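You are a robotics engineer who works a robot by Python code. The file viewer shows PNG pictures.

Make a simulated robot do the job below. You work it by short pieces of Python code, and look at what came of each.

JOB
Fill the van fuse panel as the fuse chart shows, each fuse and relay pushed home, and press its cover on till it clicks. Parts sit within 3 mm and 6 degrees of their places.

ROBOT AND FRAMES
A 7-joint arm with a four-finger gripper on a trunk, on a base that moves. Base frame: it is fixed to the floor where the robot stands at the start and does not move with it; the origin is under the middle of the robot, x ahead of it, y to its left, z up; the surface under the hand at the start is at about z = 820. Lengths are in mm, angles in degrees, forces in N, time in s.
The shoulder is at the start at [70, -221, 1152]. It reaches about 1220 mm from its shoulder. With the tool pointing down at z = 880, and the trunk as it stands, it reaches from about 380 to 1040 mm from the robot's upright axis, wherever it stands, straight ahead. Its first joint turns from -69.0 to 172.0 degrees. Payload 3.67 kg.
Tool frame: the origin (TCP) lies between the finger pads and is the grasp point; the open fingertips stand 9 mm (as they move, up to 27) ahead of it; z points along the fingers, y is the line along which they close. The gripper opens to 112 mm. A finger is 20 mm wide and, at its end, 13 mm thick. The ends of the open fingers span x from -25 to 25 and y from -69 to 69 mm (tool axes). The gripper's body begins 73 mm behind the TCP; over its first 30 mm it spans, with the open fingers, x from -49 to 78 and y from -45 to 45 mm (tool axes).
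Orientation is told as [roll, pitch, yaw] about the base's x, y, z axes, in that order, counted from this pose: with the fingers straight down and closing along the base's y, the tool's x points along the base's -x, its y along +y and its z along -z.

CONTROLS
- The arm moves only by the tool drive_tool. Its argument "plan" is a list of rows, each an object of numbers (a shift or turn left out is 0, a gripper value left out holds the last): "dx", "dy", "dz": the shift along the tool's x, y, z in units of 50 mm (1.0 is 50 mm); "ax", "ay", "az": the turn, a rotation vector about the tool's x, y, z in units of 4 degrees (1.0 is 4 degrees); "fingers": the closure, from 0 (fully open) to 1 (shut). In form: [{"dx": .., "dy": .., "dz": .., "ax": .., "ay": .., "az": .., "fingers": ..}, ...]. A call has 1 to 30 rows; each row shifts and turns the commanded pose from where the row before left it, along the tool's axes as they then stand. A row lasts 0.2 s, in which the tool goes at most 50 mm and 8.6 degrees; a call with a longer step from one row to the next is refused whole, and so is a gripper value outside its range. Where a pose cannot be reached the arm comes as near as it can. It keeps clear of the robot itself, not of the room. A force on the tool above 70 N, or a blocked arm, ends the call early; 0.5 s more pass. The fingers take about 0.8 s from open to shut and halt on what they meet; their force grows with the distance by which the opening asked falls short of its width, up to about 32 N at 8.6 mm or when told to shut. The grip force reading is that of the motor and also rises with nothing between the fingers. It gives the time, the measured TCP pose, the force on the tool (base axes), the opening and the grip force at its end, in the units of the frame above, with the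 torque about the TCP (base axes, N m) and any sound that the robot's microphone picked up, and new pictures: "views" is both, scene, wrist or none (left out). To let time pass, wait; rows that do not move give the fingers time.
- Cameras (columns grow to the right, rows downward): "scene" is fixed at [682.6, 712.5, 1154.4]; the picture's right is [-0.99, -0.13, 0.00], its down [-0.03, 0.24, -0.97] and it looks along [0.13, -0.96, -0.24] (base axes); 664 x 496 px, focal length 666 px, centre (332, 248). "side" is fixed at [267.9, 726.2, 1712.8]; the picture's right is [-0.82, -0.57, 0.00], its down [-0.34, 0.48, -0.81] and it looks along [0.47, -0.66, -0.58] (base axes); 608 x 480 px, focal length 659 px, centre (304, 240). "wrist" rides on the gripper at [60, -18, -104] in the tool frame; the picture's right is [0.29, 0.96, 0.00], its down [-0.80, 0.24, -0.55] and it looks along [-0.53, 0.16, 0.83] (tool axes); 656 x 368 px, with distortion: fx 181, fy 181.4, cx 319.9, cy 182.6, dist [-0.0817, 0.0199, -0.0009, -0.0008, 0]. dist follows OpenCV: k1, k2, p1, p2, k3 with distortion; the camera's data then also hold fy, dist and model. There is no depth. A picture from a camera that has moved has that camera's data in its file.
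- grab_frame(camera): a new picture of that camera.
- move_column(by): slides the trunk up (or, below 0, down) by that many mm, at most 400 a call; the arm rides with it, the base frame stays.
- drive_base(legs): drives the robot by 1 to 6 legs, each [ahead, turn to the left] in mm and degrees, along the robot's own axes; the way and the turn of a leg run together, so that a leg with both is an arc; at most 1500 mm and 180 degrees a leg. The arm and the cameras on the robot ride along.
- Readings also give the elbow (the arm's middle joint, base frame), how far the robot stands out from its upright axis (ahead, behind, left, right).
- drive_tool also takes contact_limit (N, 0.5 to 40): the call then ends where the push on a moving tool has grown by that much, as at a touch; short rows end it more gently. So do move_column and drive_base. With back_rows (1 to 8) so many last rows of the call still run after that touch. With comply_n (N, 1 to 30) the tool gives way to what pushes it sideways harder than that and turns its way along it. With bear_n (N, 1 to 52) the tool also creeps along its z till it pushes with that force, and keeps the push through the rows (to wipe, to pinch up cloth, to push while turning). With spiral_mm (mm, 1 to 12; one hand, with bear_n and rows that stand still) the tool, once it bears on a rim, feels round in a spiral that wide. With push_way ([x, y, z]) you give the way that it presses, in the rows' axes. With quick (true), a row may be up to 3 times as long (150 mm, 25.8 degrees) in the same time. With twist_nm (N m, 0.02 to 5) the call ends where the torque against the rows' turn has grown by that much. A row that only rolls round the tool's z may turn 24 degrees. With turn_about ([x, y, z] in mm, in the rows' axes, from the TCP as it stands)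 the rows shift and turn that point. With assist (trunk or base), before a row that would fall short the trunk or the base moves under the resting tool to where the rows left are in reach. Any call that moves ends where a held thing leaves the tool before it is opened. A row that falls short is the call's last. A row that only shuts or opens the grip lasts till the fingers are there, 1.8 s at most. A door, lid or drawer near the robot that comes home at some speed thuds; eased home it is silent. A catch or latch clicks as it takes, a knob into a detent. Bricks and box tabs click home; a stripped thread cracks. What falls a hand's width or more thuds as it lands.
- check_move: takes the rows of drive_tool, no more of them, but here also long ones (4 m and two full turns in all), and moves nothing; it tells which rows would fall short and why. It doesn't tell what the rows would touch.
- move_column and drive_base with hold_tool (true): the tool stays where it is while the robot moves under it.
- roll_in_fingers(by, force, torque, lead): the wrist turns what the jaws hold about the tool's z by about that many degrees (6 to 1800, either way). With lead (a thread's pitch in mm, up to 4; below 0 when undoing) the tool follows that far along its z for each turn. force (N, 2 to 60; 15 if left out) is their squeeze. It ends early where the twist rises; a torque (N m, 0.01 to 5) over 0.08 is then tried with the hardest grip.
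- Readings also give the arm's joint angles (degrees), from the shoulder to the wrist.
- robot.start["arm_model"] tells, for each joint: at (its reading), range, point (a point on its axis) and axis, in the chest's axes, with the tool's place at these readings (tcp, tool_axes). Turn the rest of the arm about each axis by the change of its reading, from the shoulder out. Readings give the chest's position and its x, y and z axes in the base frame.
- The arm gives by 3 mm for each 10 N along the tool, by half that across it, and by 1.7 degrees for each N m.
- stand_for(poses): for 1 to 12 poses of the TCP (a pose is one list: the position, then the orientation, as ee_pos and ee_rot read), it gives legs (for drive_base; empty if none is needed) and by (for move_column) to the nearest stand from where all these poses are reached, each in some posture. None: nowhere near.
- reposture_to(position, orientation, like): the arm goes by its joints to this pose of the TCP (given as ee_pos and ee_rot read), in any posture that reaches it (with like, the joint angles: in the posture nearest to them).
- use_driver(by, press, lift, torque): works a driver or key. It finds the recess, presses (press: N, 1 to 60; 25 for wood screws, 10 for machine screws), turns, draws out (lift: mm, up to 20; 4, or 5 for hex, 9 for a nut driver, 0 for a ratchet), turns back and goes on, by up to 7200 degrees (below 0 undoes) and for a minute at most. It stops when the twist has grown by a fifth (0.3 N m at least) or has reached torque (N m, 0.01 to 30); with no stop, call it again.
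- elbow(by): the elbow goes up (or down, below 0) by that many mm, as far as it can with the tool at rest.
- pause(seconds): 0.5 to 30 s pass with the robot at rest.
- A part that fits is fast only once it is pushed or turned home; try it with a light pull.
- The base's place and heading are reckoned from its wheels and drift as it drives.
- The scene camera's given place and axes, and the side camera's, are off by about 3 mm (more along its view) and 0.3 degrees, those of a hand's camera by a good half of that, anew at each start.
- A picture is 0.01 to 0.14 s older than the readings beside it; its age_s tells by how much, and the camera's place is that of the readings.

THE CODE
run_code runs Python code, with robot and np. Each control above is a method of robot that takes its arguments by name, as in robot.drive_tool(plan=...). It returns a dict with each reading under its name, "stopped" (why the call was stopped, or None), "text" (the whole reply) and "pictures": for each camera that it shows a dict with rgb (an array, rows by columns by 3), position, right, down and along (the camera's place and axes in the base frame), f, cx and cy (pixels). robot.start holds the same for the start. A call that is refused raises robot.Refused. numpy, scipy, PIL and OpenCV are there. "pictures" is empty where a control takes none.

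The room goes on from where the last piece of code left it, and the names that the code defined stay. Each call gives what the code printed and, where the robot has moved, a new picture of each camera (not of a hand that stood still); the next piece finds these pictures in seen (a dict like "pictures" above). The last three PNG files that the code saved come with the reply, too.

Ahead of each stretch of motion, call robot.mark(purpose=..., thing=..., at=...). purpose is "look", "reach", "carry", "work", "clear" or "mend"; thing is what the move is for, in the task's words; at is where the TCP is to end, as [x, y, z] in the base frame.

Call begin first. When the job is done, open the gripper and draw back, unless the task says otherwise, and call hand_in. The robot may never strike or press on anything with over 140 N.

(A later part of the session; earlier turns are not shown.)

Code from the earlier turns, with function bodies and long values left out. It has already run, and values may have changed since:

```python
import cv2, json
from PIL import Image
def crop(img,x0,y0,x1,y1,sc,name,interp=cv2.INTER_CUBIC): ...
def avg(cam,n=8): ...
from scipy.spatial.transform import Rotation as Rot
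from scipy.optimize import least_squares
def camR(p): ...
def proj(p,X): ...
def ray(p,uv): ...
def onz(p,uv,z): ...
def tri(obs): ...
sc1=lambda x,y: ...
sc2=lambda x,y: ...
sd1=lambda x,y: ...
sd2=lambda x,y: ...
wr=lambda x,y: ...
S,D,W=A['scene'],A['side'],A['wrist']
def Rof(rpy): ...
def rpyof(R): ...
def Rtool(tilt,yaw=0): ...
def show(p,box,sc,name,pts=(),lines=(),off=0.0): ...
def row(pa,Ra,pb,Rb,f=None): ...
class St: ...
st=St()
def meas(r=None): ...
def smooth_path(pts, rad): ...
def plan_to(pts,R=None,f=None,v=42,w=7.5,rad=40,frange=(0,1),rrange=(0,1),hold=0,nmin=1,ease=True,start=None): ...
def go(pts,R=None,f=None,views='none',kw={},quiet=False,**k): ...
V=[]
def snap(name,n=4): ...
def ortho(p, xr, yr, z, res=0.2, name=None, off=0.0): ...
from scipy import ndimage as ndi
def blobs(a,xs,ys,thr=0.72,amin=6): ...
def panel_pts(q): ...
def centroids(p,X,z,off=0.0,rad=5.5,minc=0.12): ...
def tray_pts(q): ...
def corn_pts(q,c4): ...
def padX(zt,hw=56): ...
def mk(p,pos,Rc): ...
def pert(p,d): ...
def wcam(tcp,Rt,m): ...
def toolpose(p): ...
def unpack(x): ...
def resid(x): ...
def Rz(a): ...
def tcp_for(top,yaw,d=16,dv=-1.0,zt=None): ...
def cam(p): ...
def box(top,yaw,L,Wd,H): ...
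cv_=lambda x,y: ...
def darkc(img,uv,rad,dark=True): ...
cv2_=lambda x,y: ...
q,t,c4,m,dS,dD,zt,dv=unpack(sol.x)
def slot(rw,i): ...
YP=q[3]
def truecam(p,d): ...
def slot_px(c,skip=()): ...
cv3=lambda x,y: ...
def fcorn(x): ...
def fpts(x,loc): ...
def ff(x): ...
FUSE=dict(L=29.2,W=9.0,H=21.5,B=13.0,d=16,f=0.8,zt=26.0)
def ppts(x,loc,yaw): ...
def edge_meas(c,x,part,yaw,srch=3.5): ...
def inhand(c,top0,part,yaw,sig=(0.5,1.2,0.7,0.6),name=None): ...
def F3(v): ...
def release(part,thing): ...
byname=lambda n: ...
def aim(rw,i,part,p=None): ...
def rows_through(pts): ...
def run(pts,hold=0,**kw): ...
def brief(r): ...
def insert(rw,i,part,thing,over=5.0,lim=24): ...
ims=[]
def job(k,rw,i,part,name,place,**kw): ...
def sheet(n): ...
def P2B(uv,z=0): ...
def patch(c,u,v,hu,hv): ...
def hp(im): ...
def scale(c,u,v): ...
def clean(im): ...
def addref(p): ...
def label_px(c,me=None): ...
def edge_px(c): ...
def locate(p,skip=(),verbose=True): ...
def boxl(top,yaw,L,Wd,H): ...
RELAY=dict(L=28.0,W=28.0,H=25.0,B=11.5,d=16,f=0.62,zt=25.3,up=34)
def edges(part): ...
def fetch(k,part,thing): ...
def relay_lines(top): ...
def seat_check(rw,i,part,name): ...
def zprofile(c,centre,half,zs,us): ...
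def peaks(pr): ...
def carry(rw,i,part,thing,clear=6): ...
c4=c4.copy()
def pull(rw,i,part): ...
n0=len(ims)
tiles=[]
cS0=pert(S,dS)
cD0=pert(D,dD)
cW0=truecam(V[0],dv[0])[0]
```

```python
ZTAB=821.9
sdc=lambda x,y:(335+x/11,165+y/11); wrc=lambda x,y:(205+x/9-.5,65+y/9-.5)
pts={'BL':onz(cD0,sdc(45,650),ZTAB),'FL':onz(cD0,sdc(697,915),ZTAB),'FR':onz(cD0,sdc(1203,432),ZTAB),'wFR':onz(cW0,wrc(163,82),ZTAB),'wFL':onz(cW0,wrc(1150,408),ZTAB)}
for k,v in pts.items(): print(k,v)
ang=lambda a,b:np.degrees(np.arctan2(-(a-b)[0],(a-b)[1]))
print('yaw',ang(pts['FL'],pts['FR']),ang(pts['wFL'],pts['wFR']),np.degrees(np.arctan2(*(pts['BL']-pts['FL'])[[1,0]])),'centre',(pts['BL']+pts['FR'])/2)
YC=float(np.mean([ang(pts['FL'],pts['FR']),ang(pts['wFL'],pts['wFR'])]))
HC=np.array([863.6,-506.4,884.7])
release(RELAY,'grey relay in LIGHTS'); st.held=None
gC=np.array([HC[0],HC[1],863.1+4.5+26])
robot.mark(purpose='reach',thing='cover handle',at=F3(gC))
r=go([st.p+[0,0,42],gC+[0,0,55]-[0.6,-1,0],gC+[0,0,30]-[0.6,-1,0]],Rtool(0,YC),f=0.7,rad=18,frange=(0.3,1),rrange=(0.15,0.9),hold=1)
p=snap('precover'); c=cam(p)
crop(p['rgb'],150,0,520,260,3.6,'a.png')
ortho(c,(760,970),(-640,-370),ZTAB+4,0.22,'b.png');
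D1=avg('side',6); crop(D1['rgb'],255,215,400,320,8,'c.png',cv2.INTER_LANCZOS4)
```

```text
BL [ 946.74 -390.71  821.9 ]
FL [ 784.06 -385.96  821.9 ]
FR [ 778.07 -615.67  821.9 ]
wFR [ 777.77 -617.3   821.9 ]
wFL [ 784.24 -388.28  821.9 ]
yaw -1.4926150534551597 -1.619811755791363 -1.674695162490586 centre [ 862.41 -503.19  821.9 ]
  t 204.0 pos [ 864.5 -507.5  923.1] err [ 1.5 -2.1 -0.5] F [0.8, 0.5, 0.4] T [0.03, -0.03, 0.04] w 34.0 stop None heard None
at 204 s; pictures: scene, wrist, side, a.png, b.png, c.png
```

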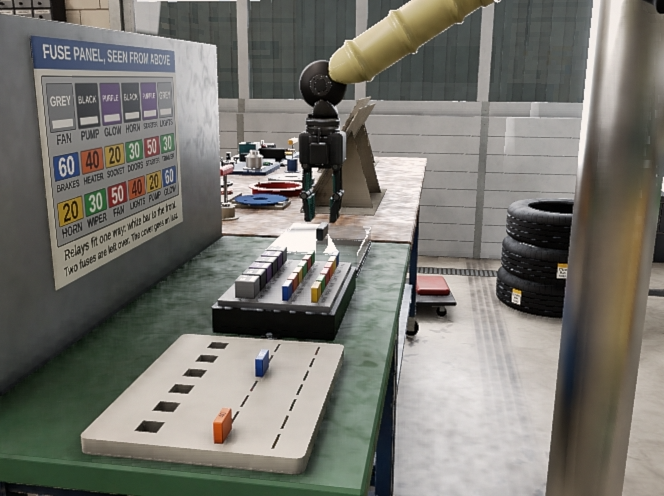

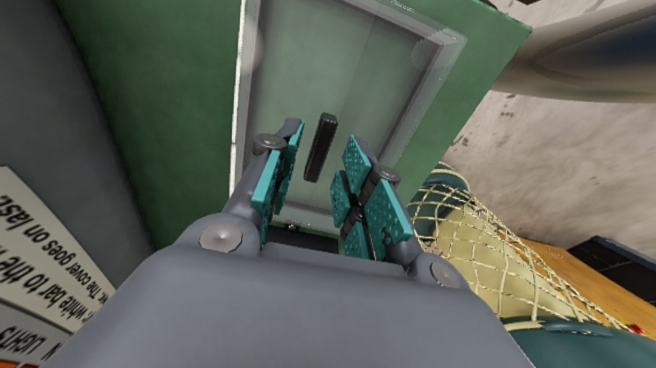

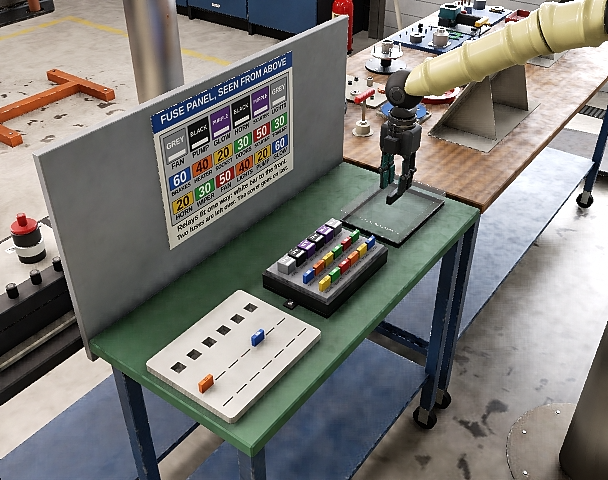

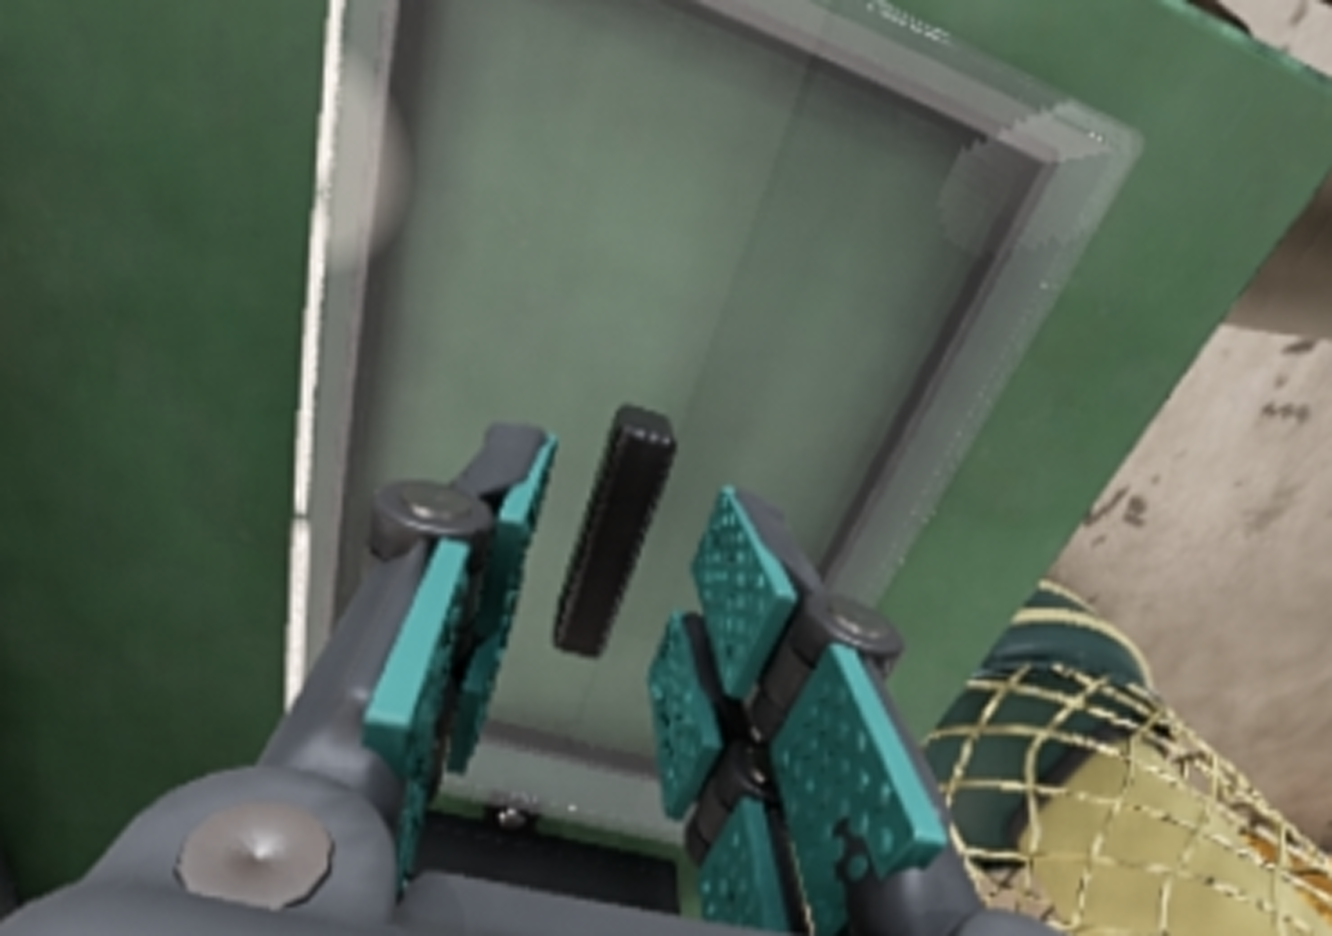

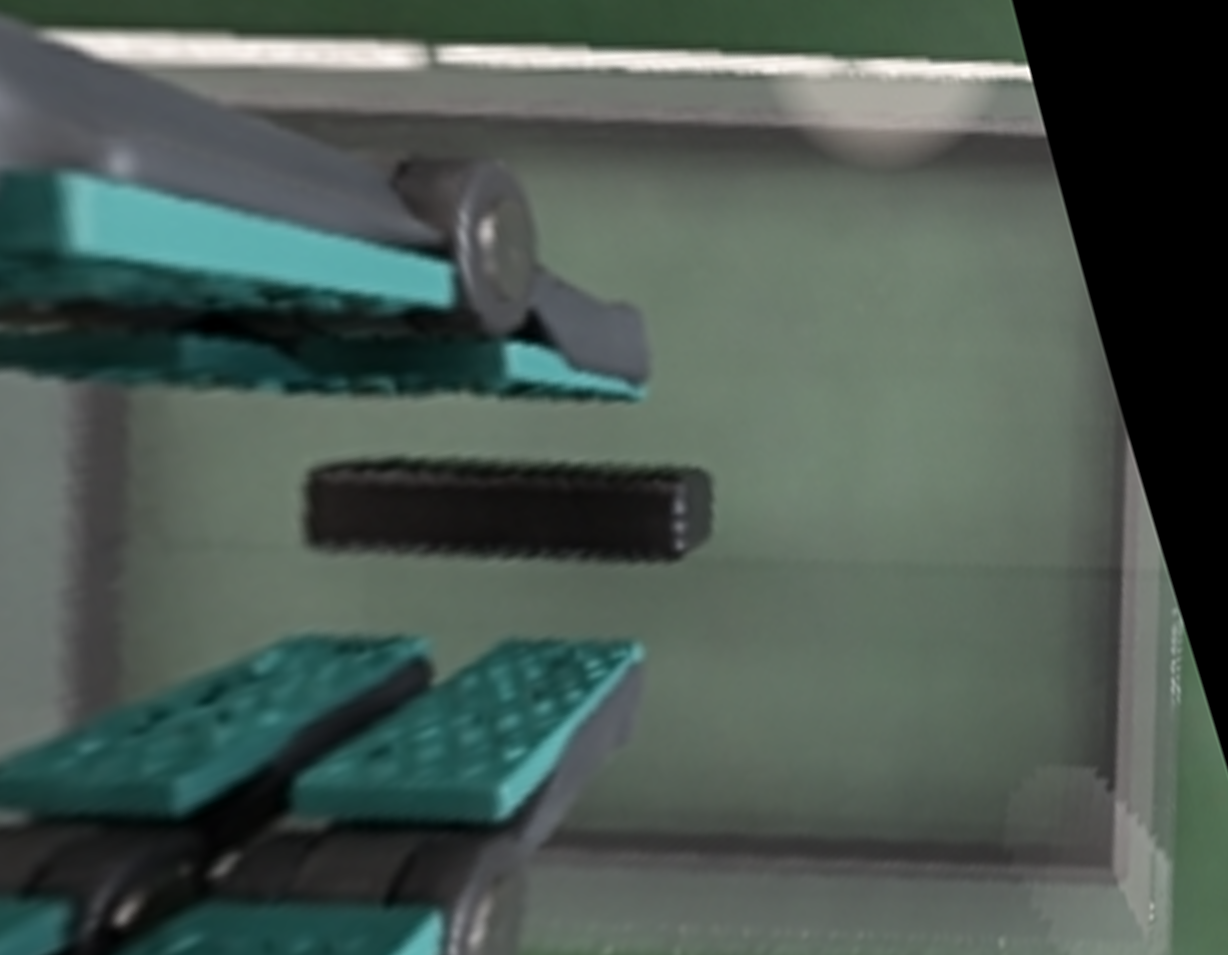

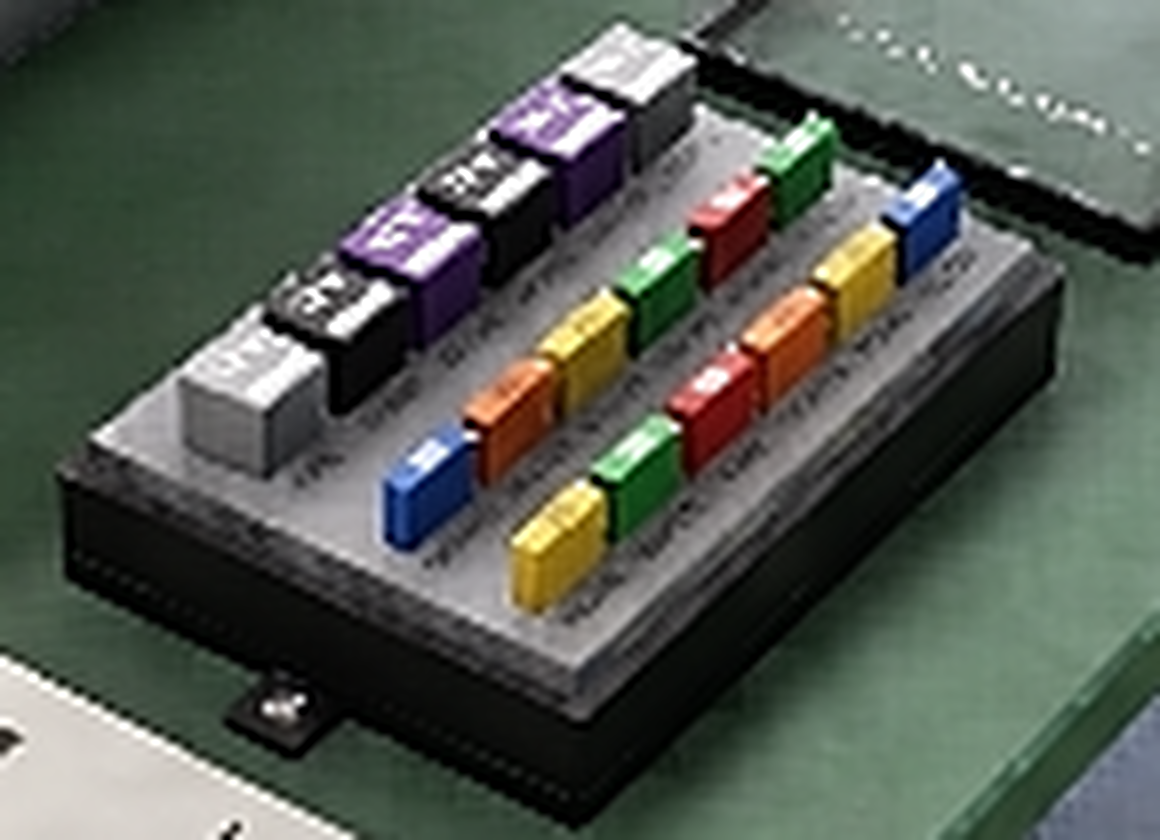

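```python
def re(col,rw_,z): return onz(c,proj(c,[970-.22*rw_,-370-.22*col,ZTAB+4])[0],z)
h1,h2=re(305,511,884.2),re(686,521,884.2); print(h1,h2,(h1+h2)/2,ang(h1,h2))
print('handle bottom near',re(713,510,863.1))
tp,Rm=toolpose(p); print('tcp',tp,st.p)
a,xs,ys=ortho(c,(760,970),(-640,-370),ZTAB,0.22)
g=a.astype(float).mean(2)
import matplotlib; matplotlib.use('Agg'); import matplotlib.pyplot as plt
fig,ax=plt.subplots(2,1,figsize=(13,8))
for yy in (-510,-530,-545,-570):
    j=int((ys[0]-yy)/.22); ax[0].plot(xs-(yy+506)*np.tan(np.radians(1.55)),g[:,j-15:j+15].mean(1),label=str(yy))
for xx in (840,848,856,866):
    i=int((xs[0]-xx)/.22); ax[1].plot(ys+(xx-863)*np.tan(np.radians(1.55)),g[i-15:i+15].mean(0),label=str(xx))
for a_ in ax: a_.legend(); a_.set_ylim(40,180); a_.minorticks_on(); a_.grid(which='both')
plt.tight_layout(); plt.savefig('a.png')
```

```text
[ 863.98 -475.18  884.2 ] [ 862.42 -534.48  884.2 ] [ 863.2  -504.83  884.2 ] -1.503481052812494
handle bottom near [ 861.84 -534.41  863.1 ]
tcp [ 864.26 -506.24  922.79] [ 863.  -505.4  923.6]
Traceback (most recent call last):
  File "code41", line 8, in <module>
    import matplotlib; matplotlib.use('Agg'); import matplotlib.pyplot as plt
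    ^^^^^^^^^^^^^^^^^
ModuleNotFoundError: No module named 'matplotlib'
at 204 s; pictures: none, as the robot has not moved
```

```python
def edgepos(pr,co,lo,hi):
    gr=np.gradient(ndi.gaussian_filter1d(pr,2)); out=[]
    for i in range(1,len(gr)-1):
        if lo<co[i]<hi and abs(gr[i])>abs(gr[i-1]) and abs(gr[i])>=abs(gr[i+1]) and abs(gr[i])>0.9: out.append((round(float(co[i]),1),round(float(gr[i]),1)))
    return out
for yy in (-515,-530,-595):
    j=int((ys[0]-yy)/.22); pr=g[:,j-15:j+15].mean(1); co=xs-(yy+505)*np.tan(np.radians(1.55))
    print(yy,edgepos(pr,co,770,795),edgepos(pr,co,930,950))
for xx in (842,852,862):
    i=int((xs[0]-xx)/.22); pr=g[i-15:i+15].mean(0); co=ys+(xx-863)*np.tan(np.radians(1.55))
    print(xx,edgepos(pr,co,-625,-600),edgepos(pr,co,-410,-380))
hc=(h1+h2)/2
tgt=st.p+np.r_[hc[:2]-tp[:2],gC[2]-tp[2]]
r=go([tgt],v=14)
r=go([st.p],f=1.0)
p=snap('gripC'); crop(p['rgb'],150,0,520,260,3.6,'a.png')
S1=avg('scene',4); crop(S1['rgb'],260,190,380,270,9,'b.png')
```

```text
-515 [(785.5, -1.8), (780.6, 2.6), (777.1, 1.1)] [(944.8, -6.5), (934.0, 0.9)]
-530 [(785.7, -2.1), (780.8, 2.3), (776.6, 1.6)] [(944.7, -6.1), (938.8, 1.2), (934.6, 1.0)]
-595 [(785.0, -1.4), (780.2, 2.9), (776.2, 2.2)] [(948.5, -1.0), (946.9, 1.6), (944.3, -7.5), (937.2, 1.2), (933.3, 1.1)]
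842 [(-615.4, -1.3), (-618.3, 8.4), (-621.4, 1.8)] [(-381.8, -1.6)]
852 [(-615.6, -1.6), (-618.5, 7.1), (-621.5, 1.7)] [(-381.3, -1.5), (-385.0, -1.7), (-394.9, 1.0)]
862 [(-615.8, -1.6), (-618.4, 6.8), (-622.8, -14.0)] [(-381.2, -1.8), (-384.1, -1.4), (-394.7, 1.2)]
  t 205.1 pos [ 861.6 -505.2  893.1] err [-0.34 -1.21 -1.31] F [0.1, -0.9, 0.0] T [-0.02, 0.01, -0.01] w 34.0 stop None heard None
  t 206.0 pos [ 862.  -505.4  892.8] err [ 0.06 -1.41 -1.61] F [-0.12, -0.16, -0.11] T [-0.12, 0.13, 0.01] w 14.0 stop None heard None
at 206 s; pictures: scene, wrist, side, a.png, b.png
```

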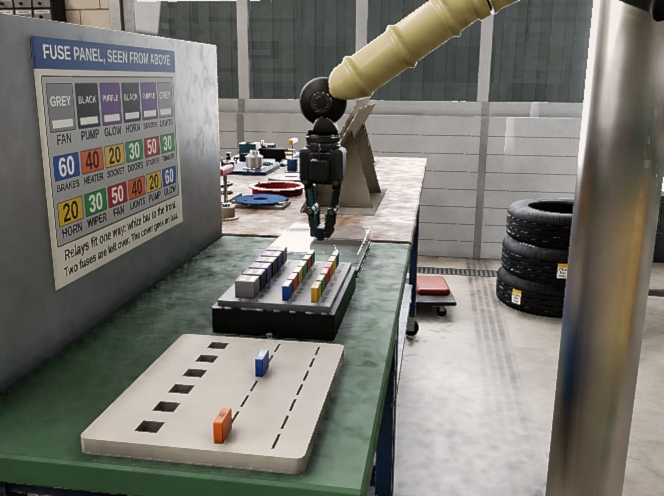

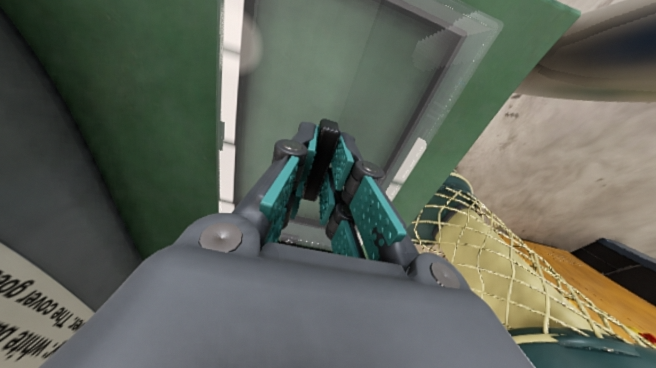

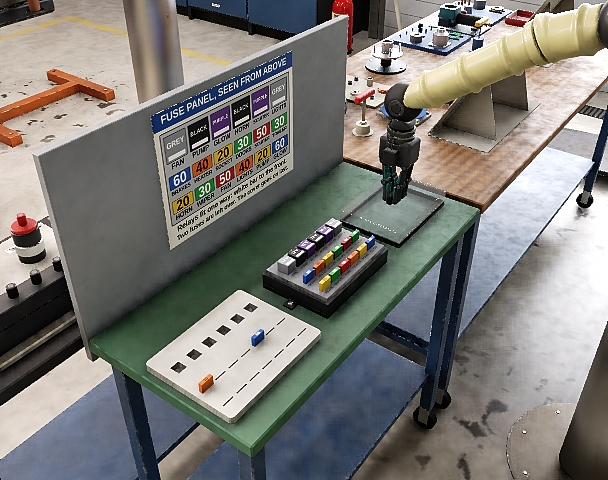

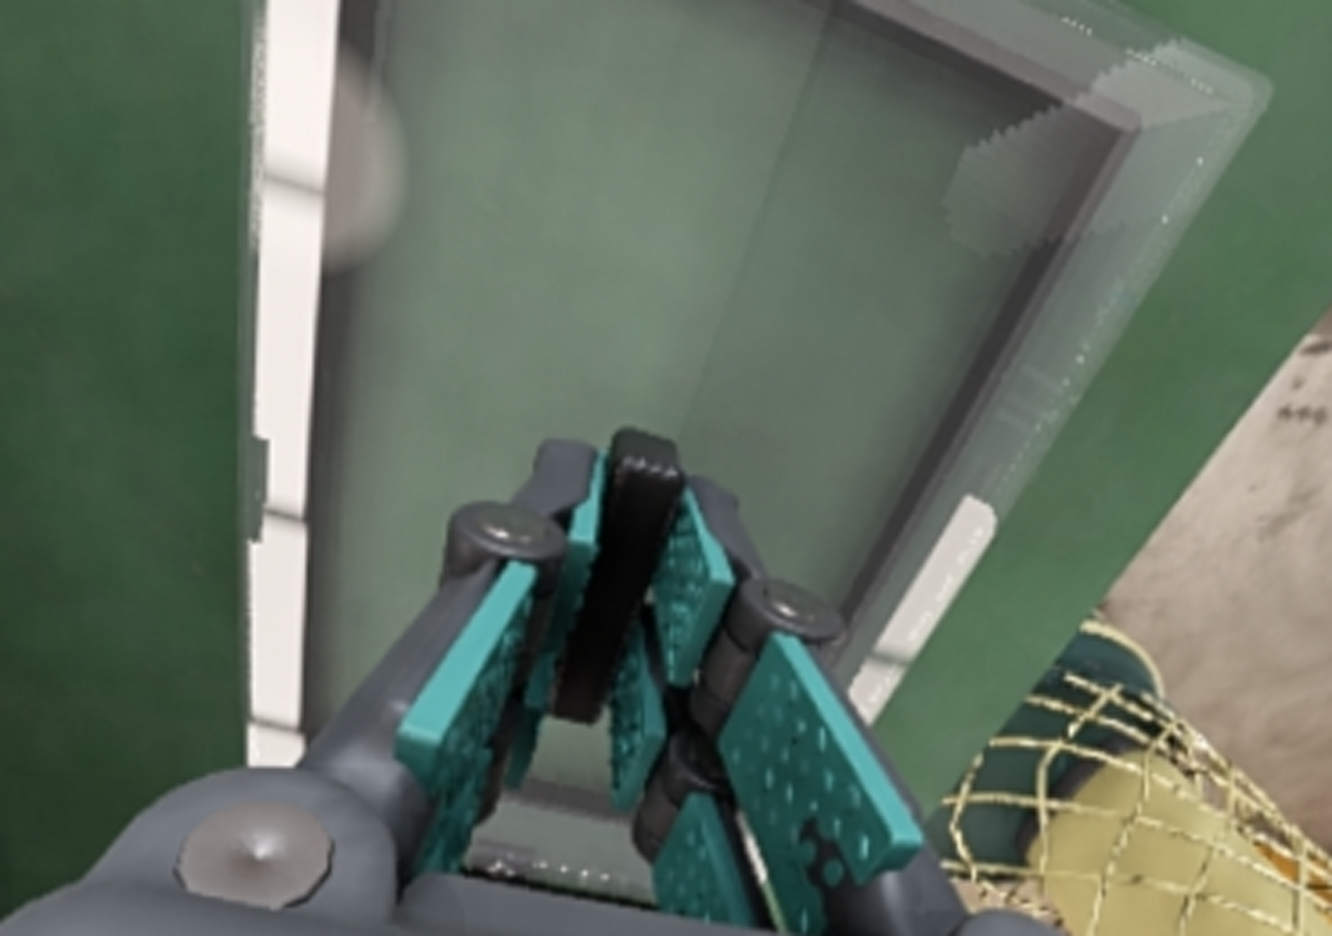

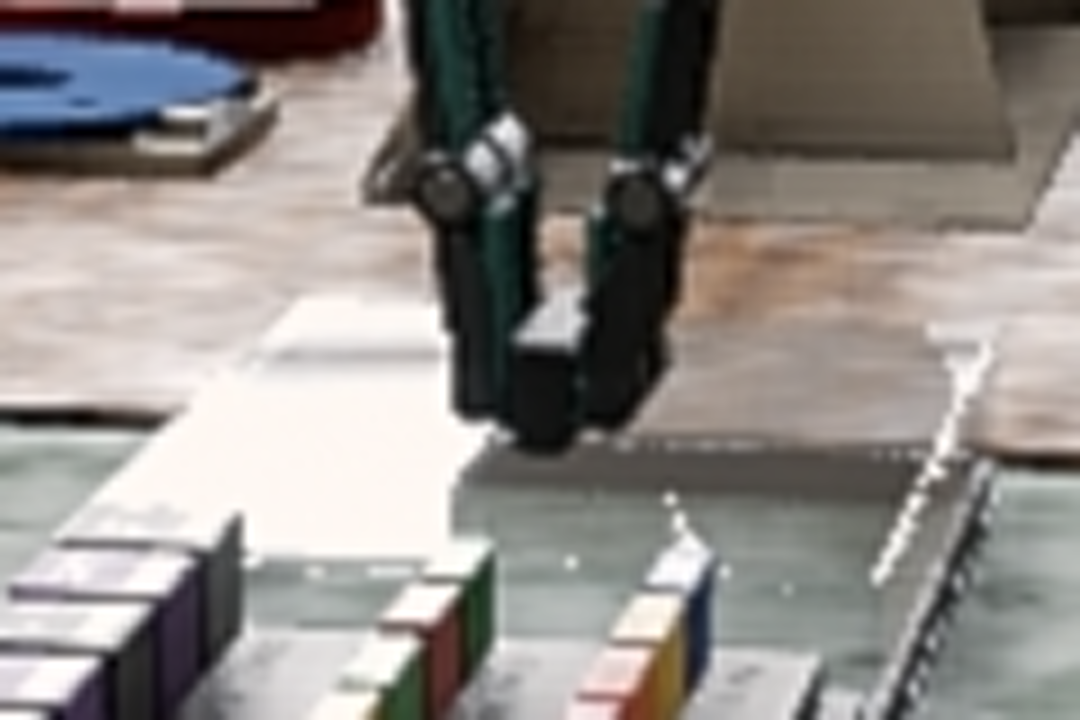

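```python
PC=P2B([((c4[0]+c4[1])/2,0)])[0]; print(PC)
zC0=st.p[2]; ZLED=856.3
seatC=np.array([PC[0]-0.7,PC[1]+0.8,zC0+ZLED-ZTAB])
robot.mark(purpose='carry',thing='cover onto the fuse panel',at=F3(seatC))
hov=seatC+[0,0,q[2]-ZLED+4.5]
r=go([st.p+[0,0,92],np.r_[hov[:2],zC0+92],hov],Rtool(0,YP),rad=16,v=36,hold=1)
p=snap('hovC'); crop(p['rgb'],150,0,520,260,3.6,'a.png')
S1=avg('scene',6); crop(S1['rgb'],200,220,390,345,7,'b.png',cv2.INTER_LANCZOS4)
D1=avg('side',6); crop(D1['rgb'],255,200,400,325,8,'c.png',cv2.INTER_LANCZOS4)
```

```text
[ 868.18 -216.41  865.07]
  t 209.4 pos [ 867.7 -217.4  941.2] err [ 0.22 -1.79 -0.88] F [-0.4, -0.1, -2.1] T [-0.01, -0.01, -0.03] w 14.0 stop None heard None
at 209 s; pictures: scene, wrist, side, a.png, b.png, c.png
```

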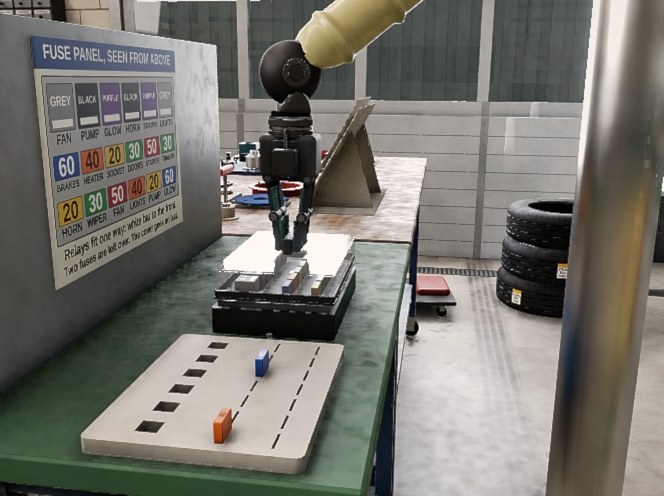

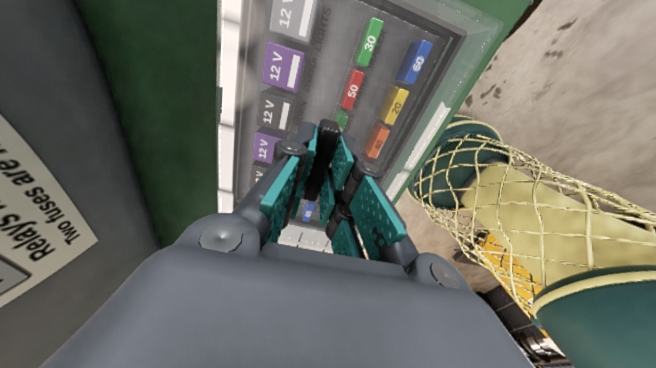

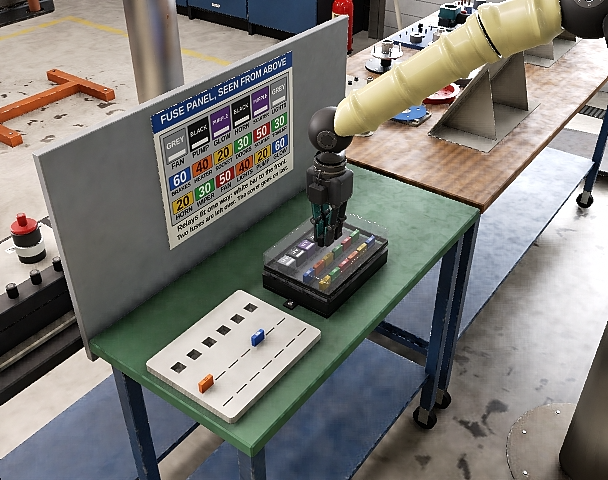

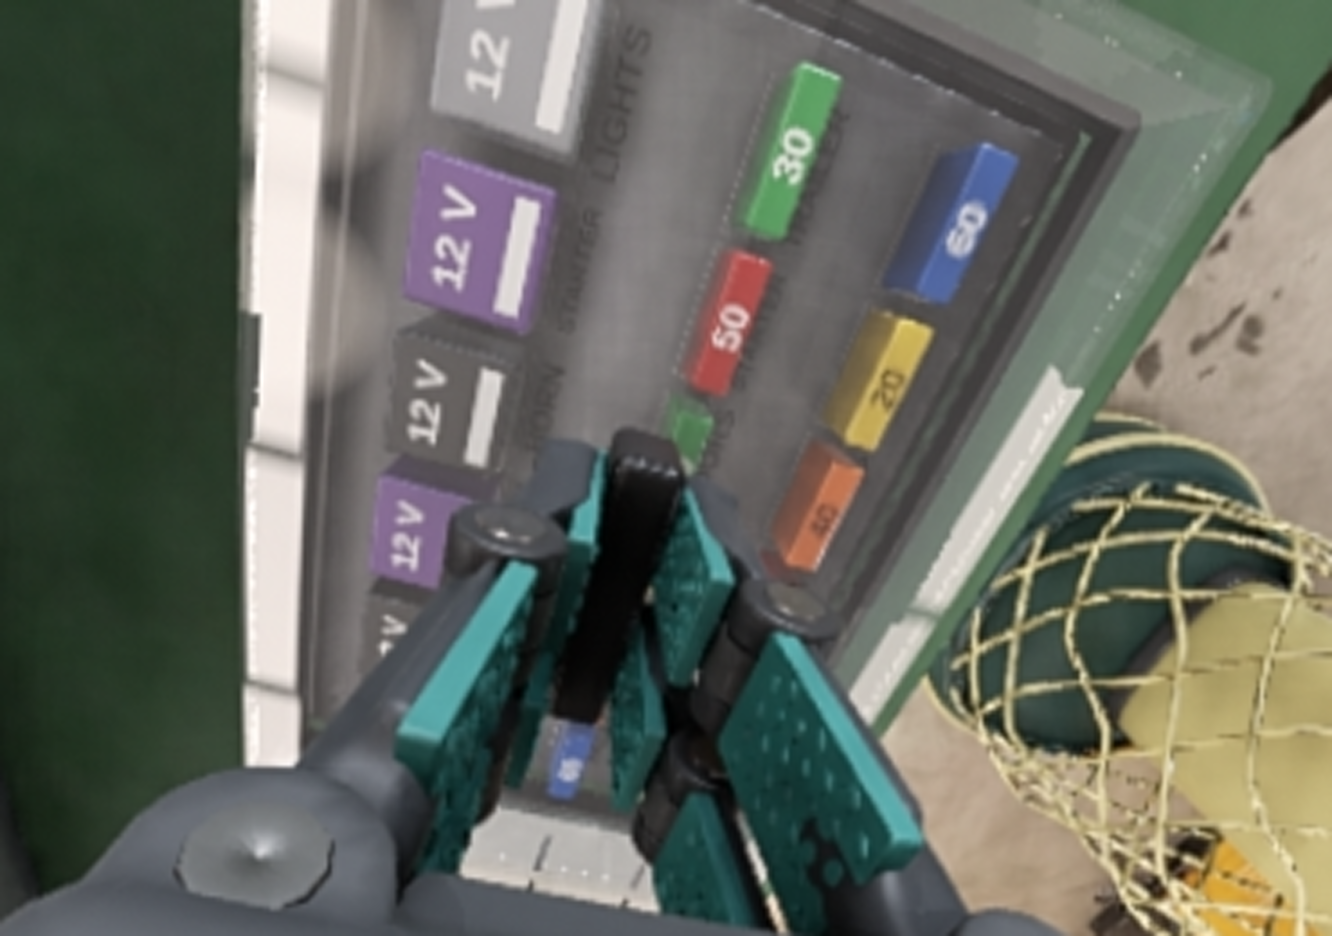

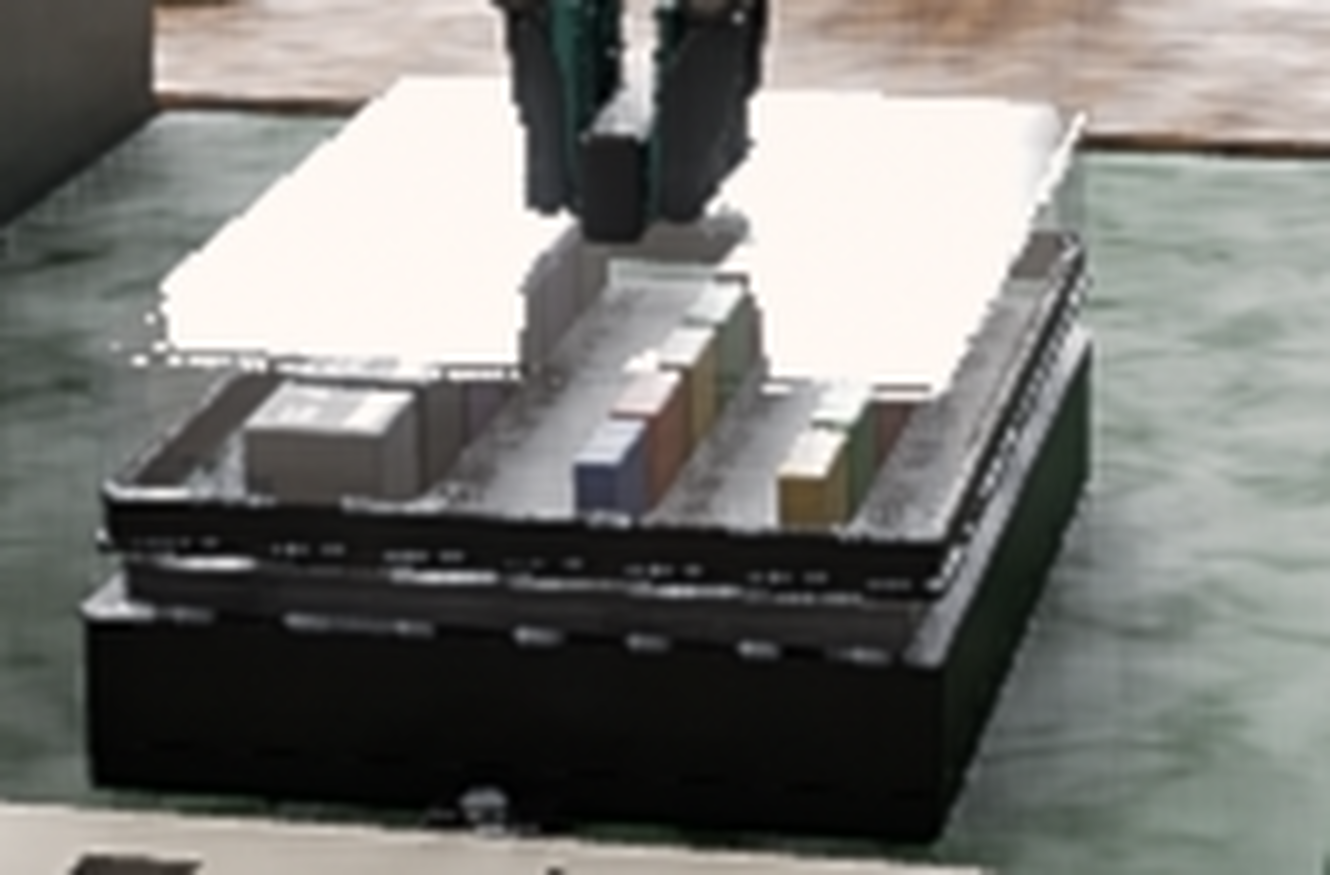

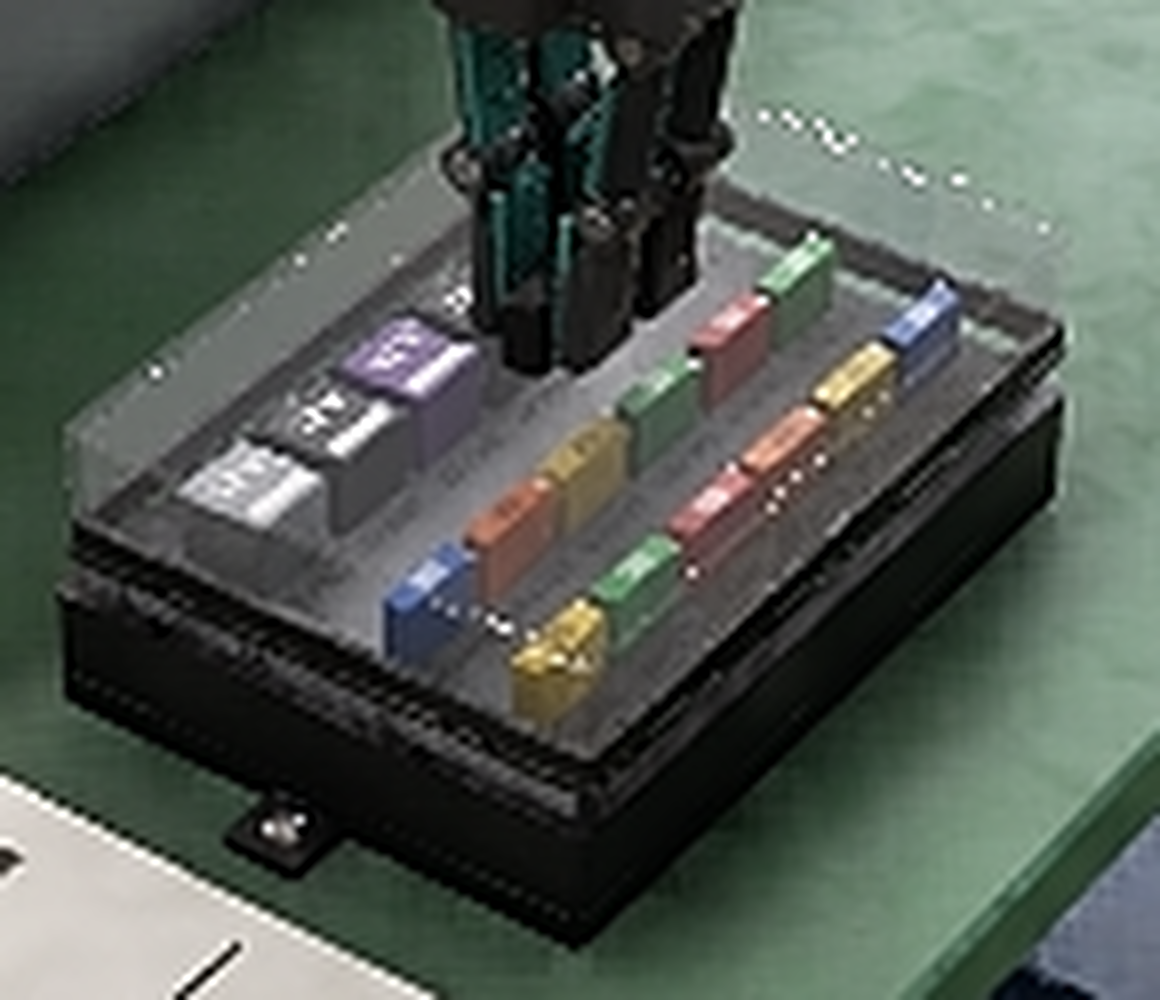

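```python
cc_=lambda x,y:(150+x/3.6-.5,y/3.6-.5)
ob=[((1,5),(793,155)),((1,4),(730,327)),((0,5),(967,229)),((0,4),(888,389)),((0,3),(823,523)),((1,0),(570,770))]
XX=np.array([slot(*k)+[0,0,21.5] for k,_ in ob]+[slot(2,4)+[-8.3,0.2,25],slot(2,3)+[-8.3,0.2,25]]); UU=np.array([cc_(*u) for _,u in ob]+[cc_(516,257),cc_(484,417)])
so=least_squares(lambda d:np.r_[(proj(truecam(p,d)[0],XX)-UU).ravel()/0.4,d[:3]/0.9,d[3:]/0.15],np.zeros(6)); print(so.x,so.fun[:16]*.4)
c,tp,Rm=truecam(p,so.x); print('tcp',tp,'PC',PC,'rot err',Rot.from_matrix(Rm@st.R.T).as_rotvec(degrees=True))
zg=toolpose(byname('gripC'))[0][2]; zrim=tp[2]-(zg-ZTAB); print('rim z',zrim)
zh=zrim+884.2-ZTAB
a,xs,ys=ortho(c,(840,895),(-265,-170),zh,0.1)
cv2.circle(a,(int((ys[0]-PC[1])/.1),int((xs[0]-PC[0])/.1)),4,(255,0,0),-1)
for s_ in (-29.65,29.65):
    X=PC+Rz(YP)@[0,s_,0]; cv2.circle(a,(int((ys[0]-X[1])/.1),int((xs[0]-X[0])/.1)),4,(255,255,0),-1)
Image.fromarray(np.clip(a.astype(int)*2,0,255).astype(np.uint8)).save('a.png')
# rim inner bottom edges as seen in the grip picture (same place in the hand)
pg=byname('gripC'); cg=dict(c); cg['rgb']=pg['rgb']
a,xs,ys=ortho(cg,(760,970),(-350,-80),zrim,0.22); g=a.astype(float).mean(2); Image.fromarray(a).save('b.png')
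for yy in (-240,-260,-300,-315):
    j=int((ys[0]-yy)/.22); pr=g[:,j-15:j+15].mean(1); co=xs-(yy-PC[1])*np.tan(np.radians(1.54))-PC[0]
    print(yy,edgepos(pr,co,-90,-70),edgepos(pr,co,70,90))
for xx in (810,830,850,860):
    i=int((xs[0]-xx)/.22); pr=g[i-15:i+15].mean(0); co=ys+(xx-PC[0])*np.tan(np.radians(1.54))-PC[1]
    print(xx,edgepos(pr,co,-122,-100),edgepos(pr,co,100,130))
```

```text
[-0.79  0.59  0.42 -0.06 -0.01  0.15] [ 0.1  -0.26 -0.13  0.77  0.01 -0.1   0.29 -0.12  0.23 -0.74 -0.14 -0.27  0.    0.21 -0.26  0.48]
tcp [ 866.52 -216.39  941.11] PC [ 868.18 -216.41  865.07] rot err [-0.15 -0.21  0.44]
rim z 869.9685136061713
-240 [(-79.0, -2.0), (-84.5, 3.0), (-88.7, 1.8)] [(80.5, -20.1), (72.3, 1.3)]
-260 [(-78.9, -2.0), (-84.9, 3.2), (-88.6, 2.6)] [(80.6, -14.4), (75.1, -1.0)]
-300 [(-78.8, -1.9), (-84.7, 3.2), (-88.4, 2.5)] [(89.1, 2.1), (85.8, 2.1), (82.9, 2.5), (80.5, -22.3), (73.0, 3.7)]
-315 [(-78.8, -1.0), (-84.7, 3.3), (-88.5, 3.2)] []
810 [(-102.1, -1.3), (-103.6, -2.0), (-106.1, -1.5), (-115.1, 8.2), (-118.6, 2.3)] [(107.3, -1.6)]
830 [(-111.7, -1.4), (-115.0, 8.4), (-118.5, 2.4), (-120.7, -13.0)] [(122.0, -1.9)]
850 [(-108.1, -1.1), (-111.6, -1.3), (-114.0, -6.7)] [(123.6, -1.9), (119.9, -1.4), (108.2, 1.2)]
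860 [(-110.9, -9.3)] [(123.6, -1.9), (120.3, -1.3), (108.7, 1.7)]
at 209 s; pictures: a.png, b.png
```

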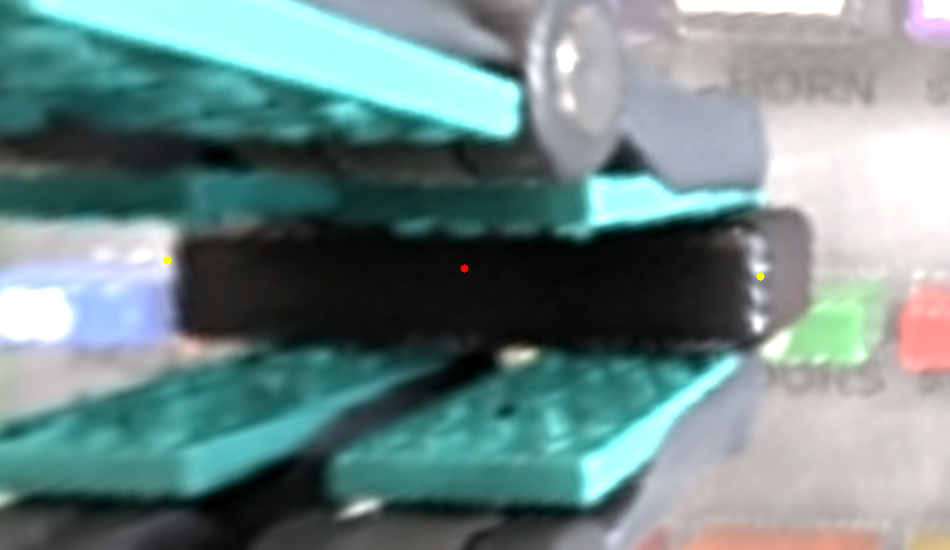

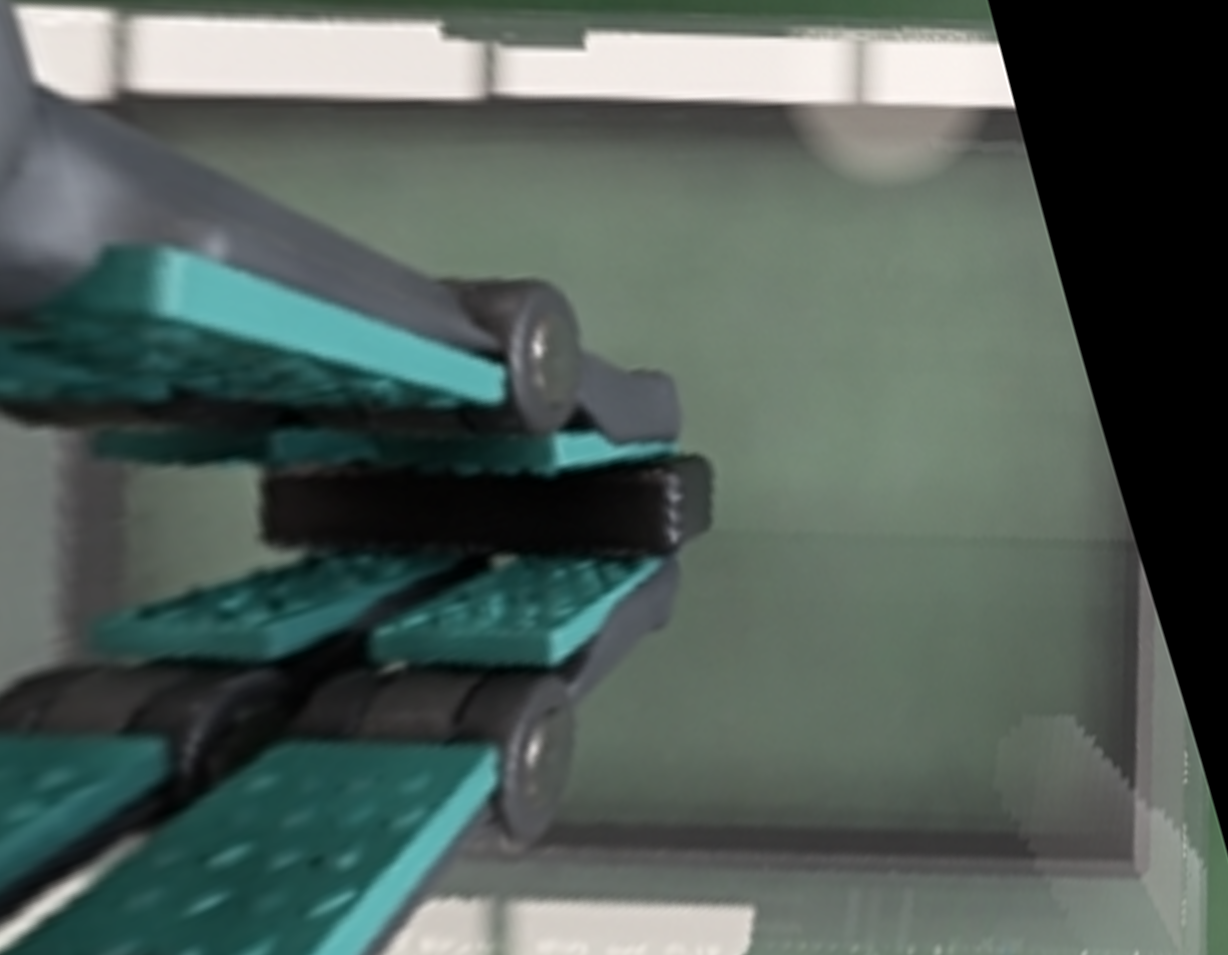

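```python
def track(g,lo,hi,sign,yr):
    out=[]
    for yy in np.arange(yr[0],yr[1],4.):
        j=int((ys[0]-yy)/.22); pr=g[:,j-9:j+9].mean(1); co=xs-(yy-PC[1])*np.tan(np.radians(1.54))-PC[0]
        gr=sign*np.gradient(ndi.gaussian_filter1d(pr,2)); mm=(co>lo)&(co<hi); w_=np.clip(gr-0.5*gr[mm].max(),0,None)*mm
        if w_.sum()>0: out.append((yy-PC[1],(w_*co).sum()/w_.sum()))
    out=np.array(out); k=np.polyfit(out[:,0],out[:,1],1); return -np.degrees(k[0]),k[1],np.std(out[:,1]-np.polyval(k,out[:,0]))
print('back',track(g,78,83,-1,(-298,-100))); print('front in',track(g,-81.5,-76.5,-1,(-318,-205))); print('front band',track(g,-86.5,-82.5,1,(-322,-205))); print('front band2',track(g,-90.5,-86.5,1,(-322,-205)))
print(toolpose(p)[1]@[1,0,0], st.last['ee_rot'])
```

```text
back (np.float64(0.7079261518495097), np.float64(79.94954882617012), np.float64(0.3136096096975907))
front in (np.float64(0.2175008221305625), np.float64(-79.1931566905074), np.float64(0.12716808120289455))
front band (np.float64(0.08660103562413937), np.float64(-84.76427147537223), np.float64(0.0627951499456346))
front band2 (np.float64(0.07585940968307257), np.float64(-88.64519414142565), np.float64(0.10603488148533241))
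[-0.02 -1.    0.  ] [-0.2, 0.1, 88.7]
at 209 s; pictures: none, as the robot has not moved
```

```python
a=st.p+[1.4,0.8,0]; seatC=a-[0,0,zrim-ZLED]; Rc=Rtool(0,YP-0.3); m0=meas()[0]; z0=st.p[2]
robot.mark(purpose='work',thing='press the cover on',at=F3(seatC))
rows=[row(st.p,st.R,a-[0,0,1.5],Rc)]; pp=a-[0,0,1.5]
for z in np.linspace(pp[2],seatC[2]-1,6)[1:]:
    nx=np.r_[a[:2],z]; rows.append(row(pp,Rc,nx,Rc)); pp=nx
r=robot.drive_tool(plan=rows+[dict(dx=0.)]*2,views='none',contact_limit=9); st.p,st.R,st.last=pp,Rc,r; brief(r); print(meas()[0]-m0)
p=snap('insC',2); crop(p['rgb'],150,0,520,260,3.6,'a.png')
S1=avg('scene',6); crop(S1['rgb'],200,220,390,345,7,'b.png',cv2.INTER_LANCZOS4)
```

```text
t 211.1 pos [ 868.  -215.7  928.8] err [-0.88 -0.89  1.39] F [-1.35, -0.67, 3.8] T [0.62, -0.05, 0.03] w 14.0 stop None heard snap
[  0.3   1.7 -12.4]
at 211 s; pictures: scene, wrist, side, a.png, b.png
```

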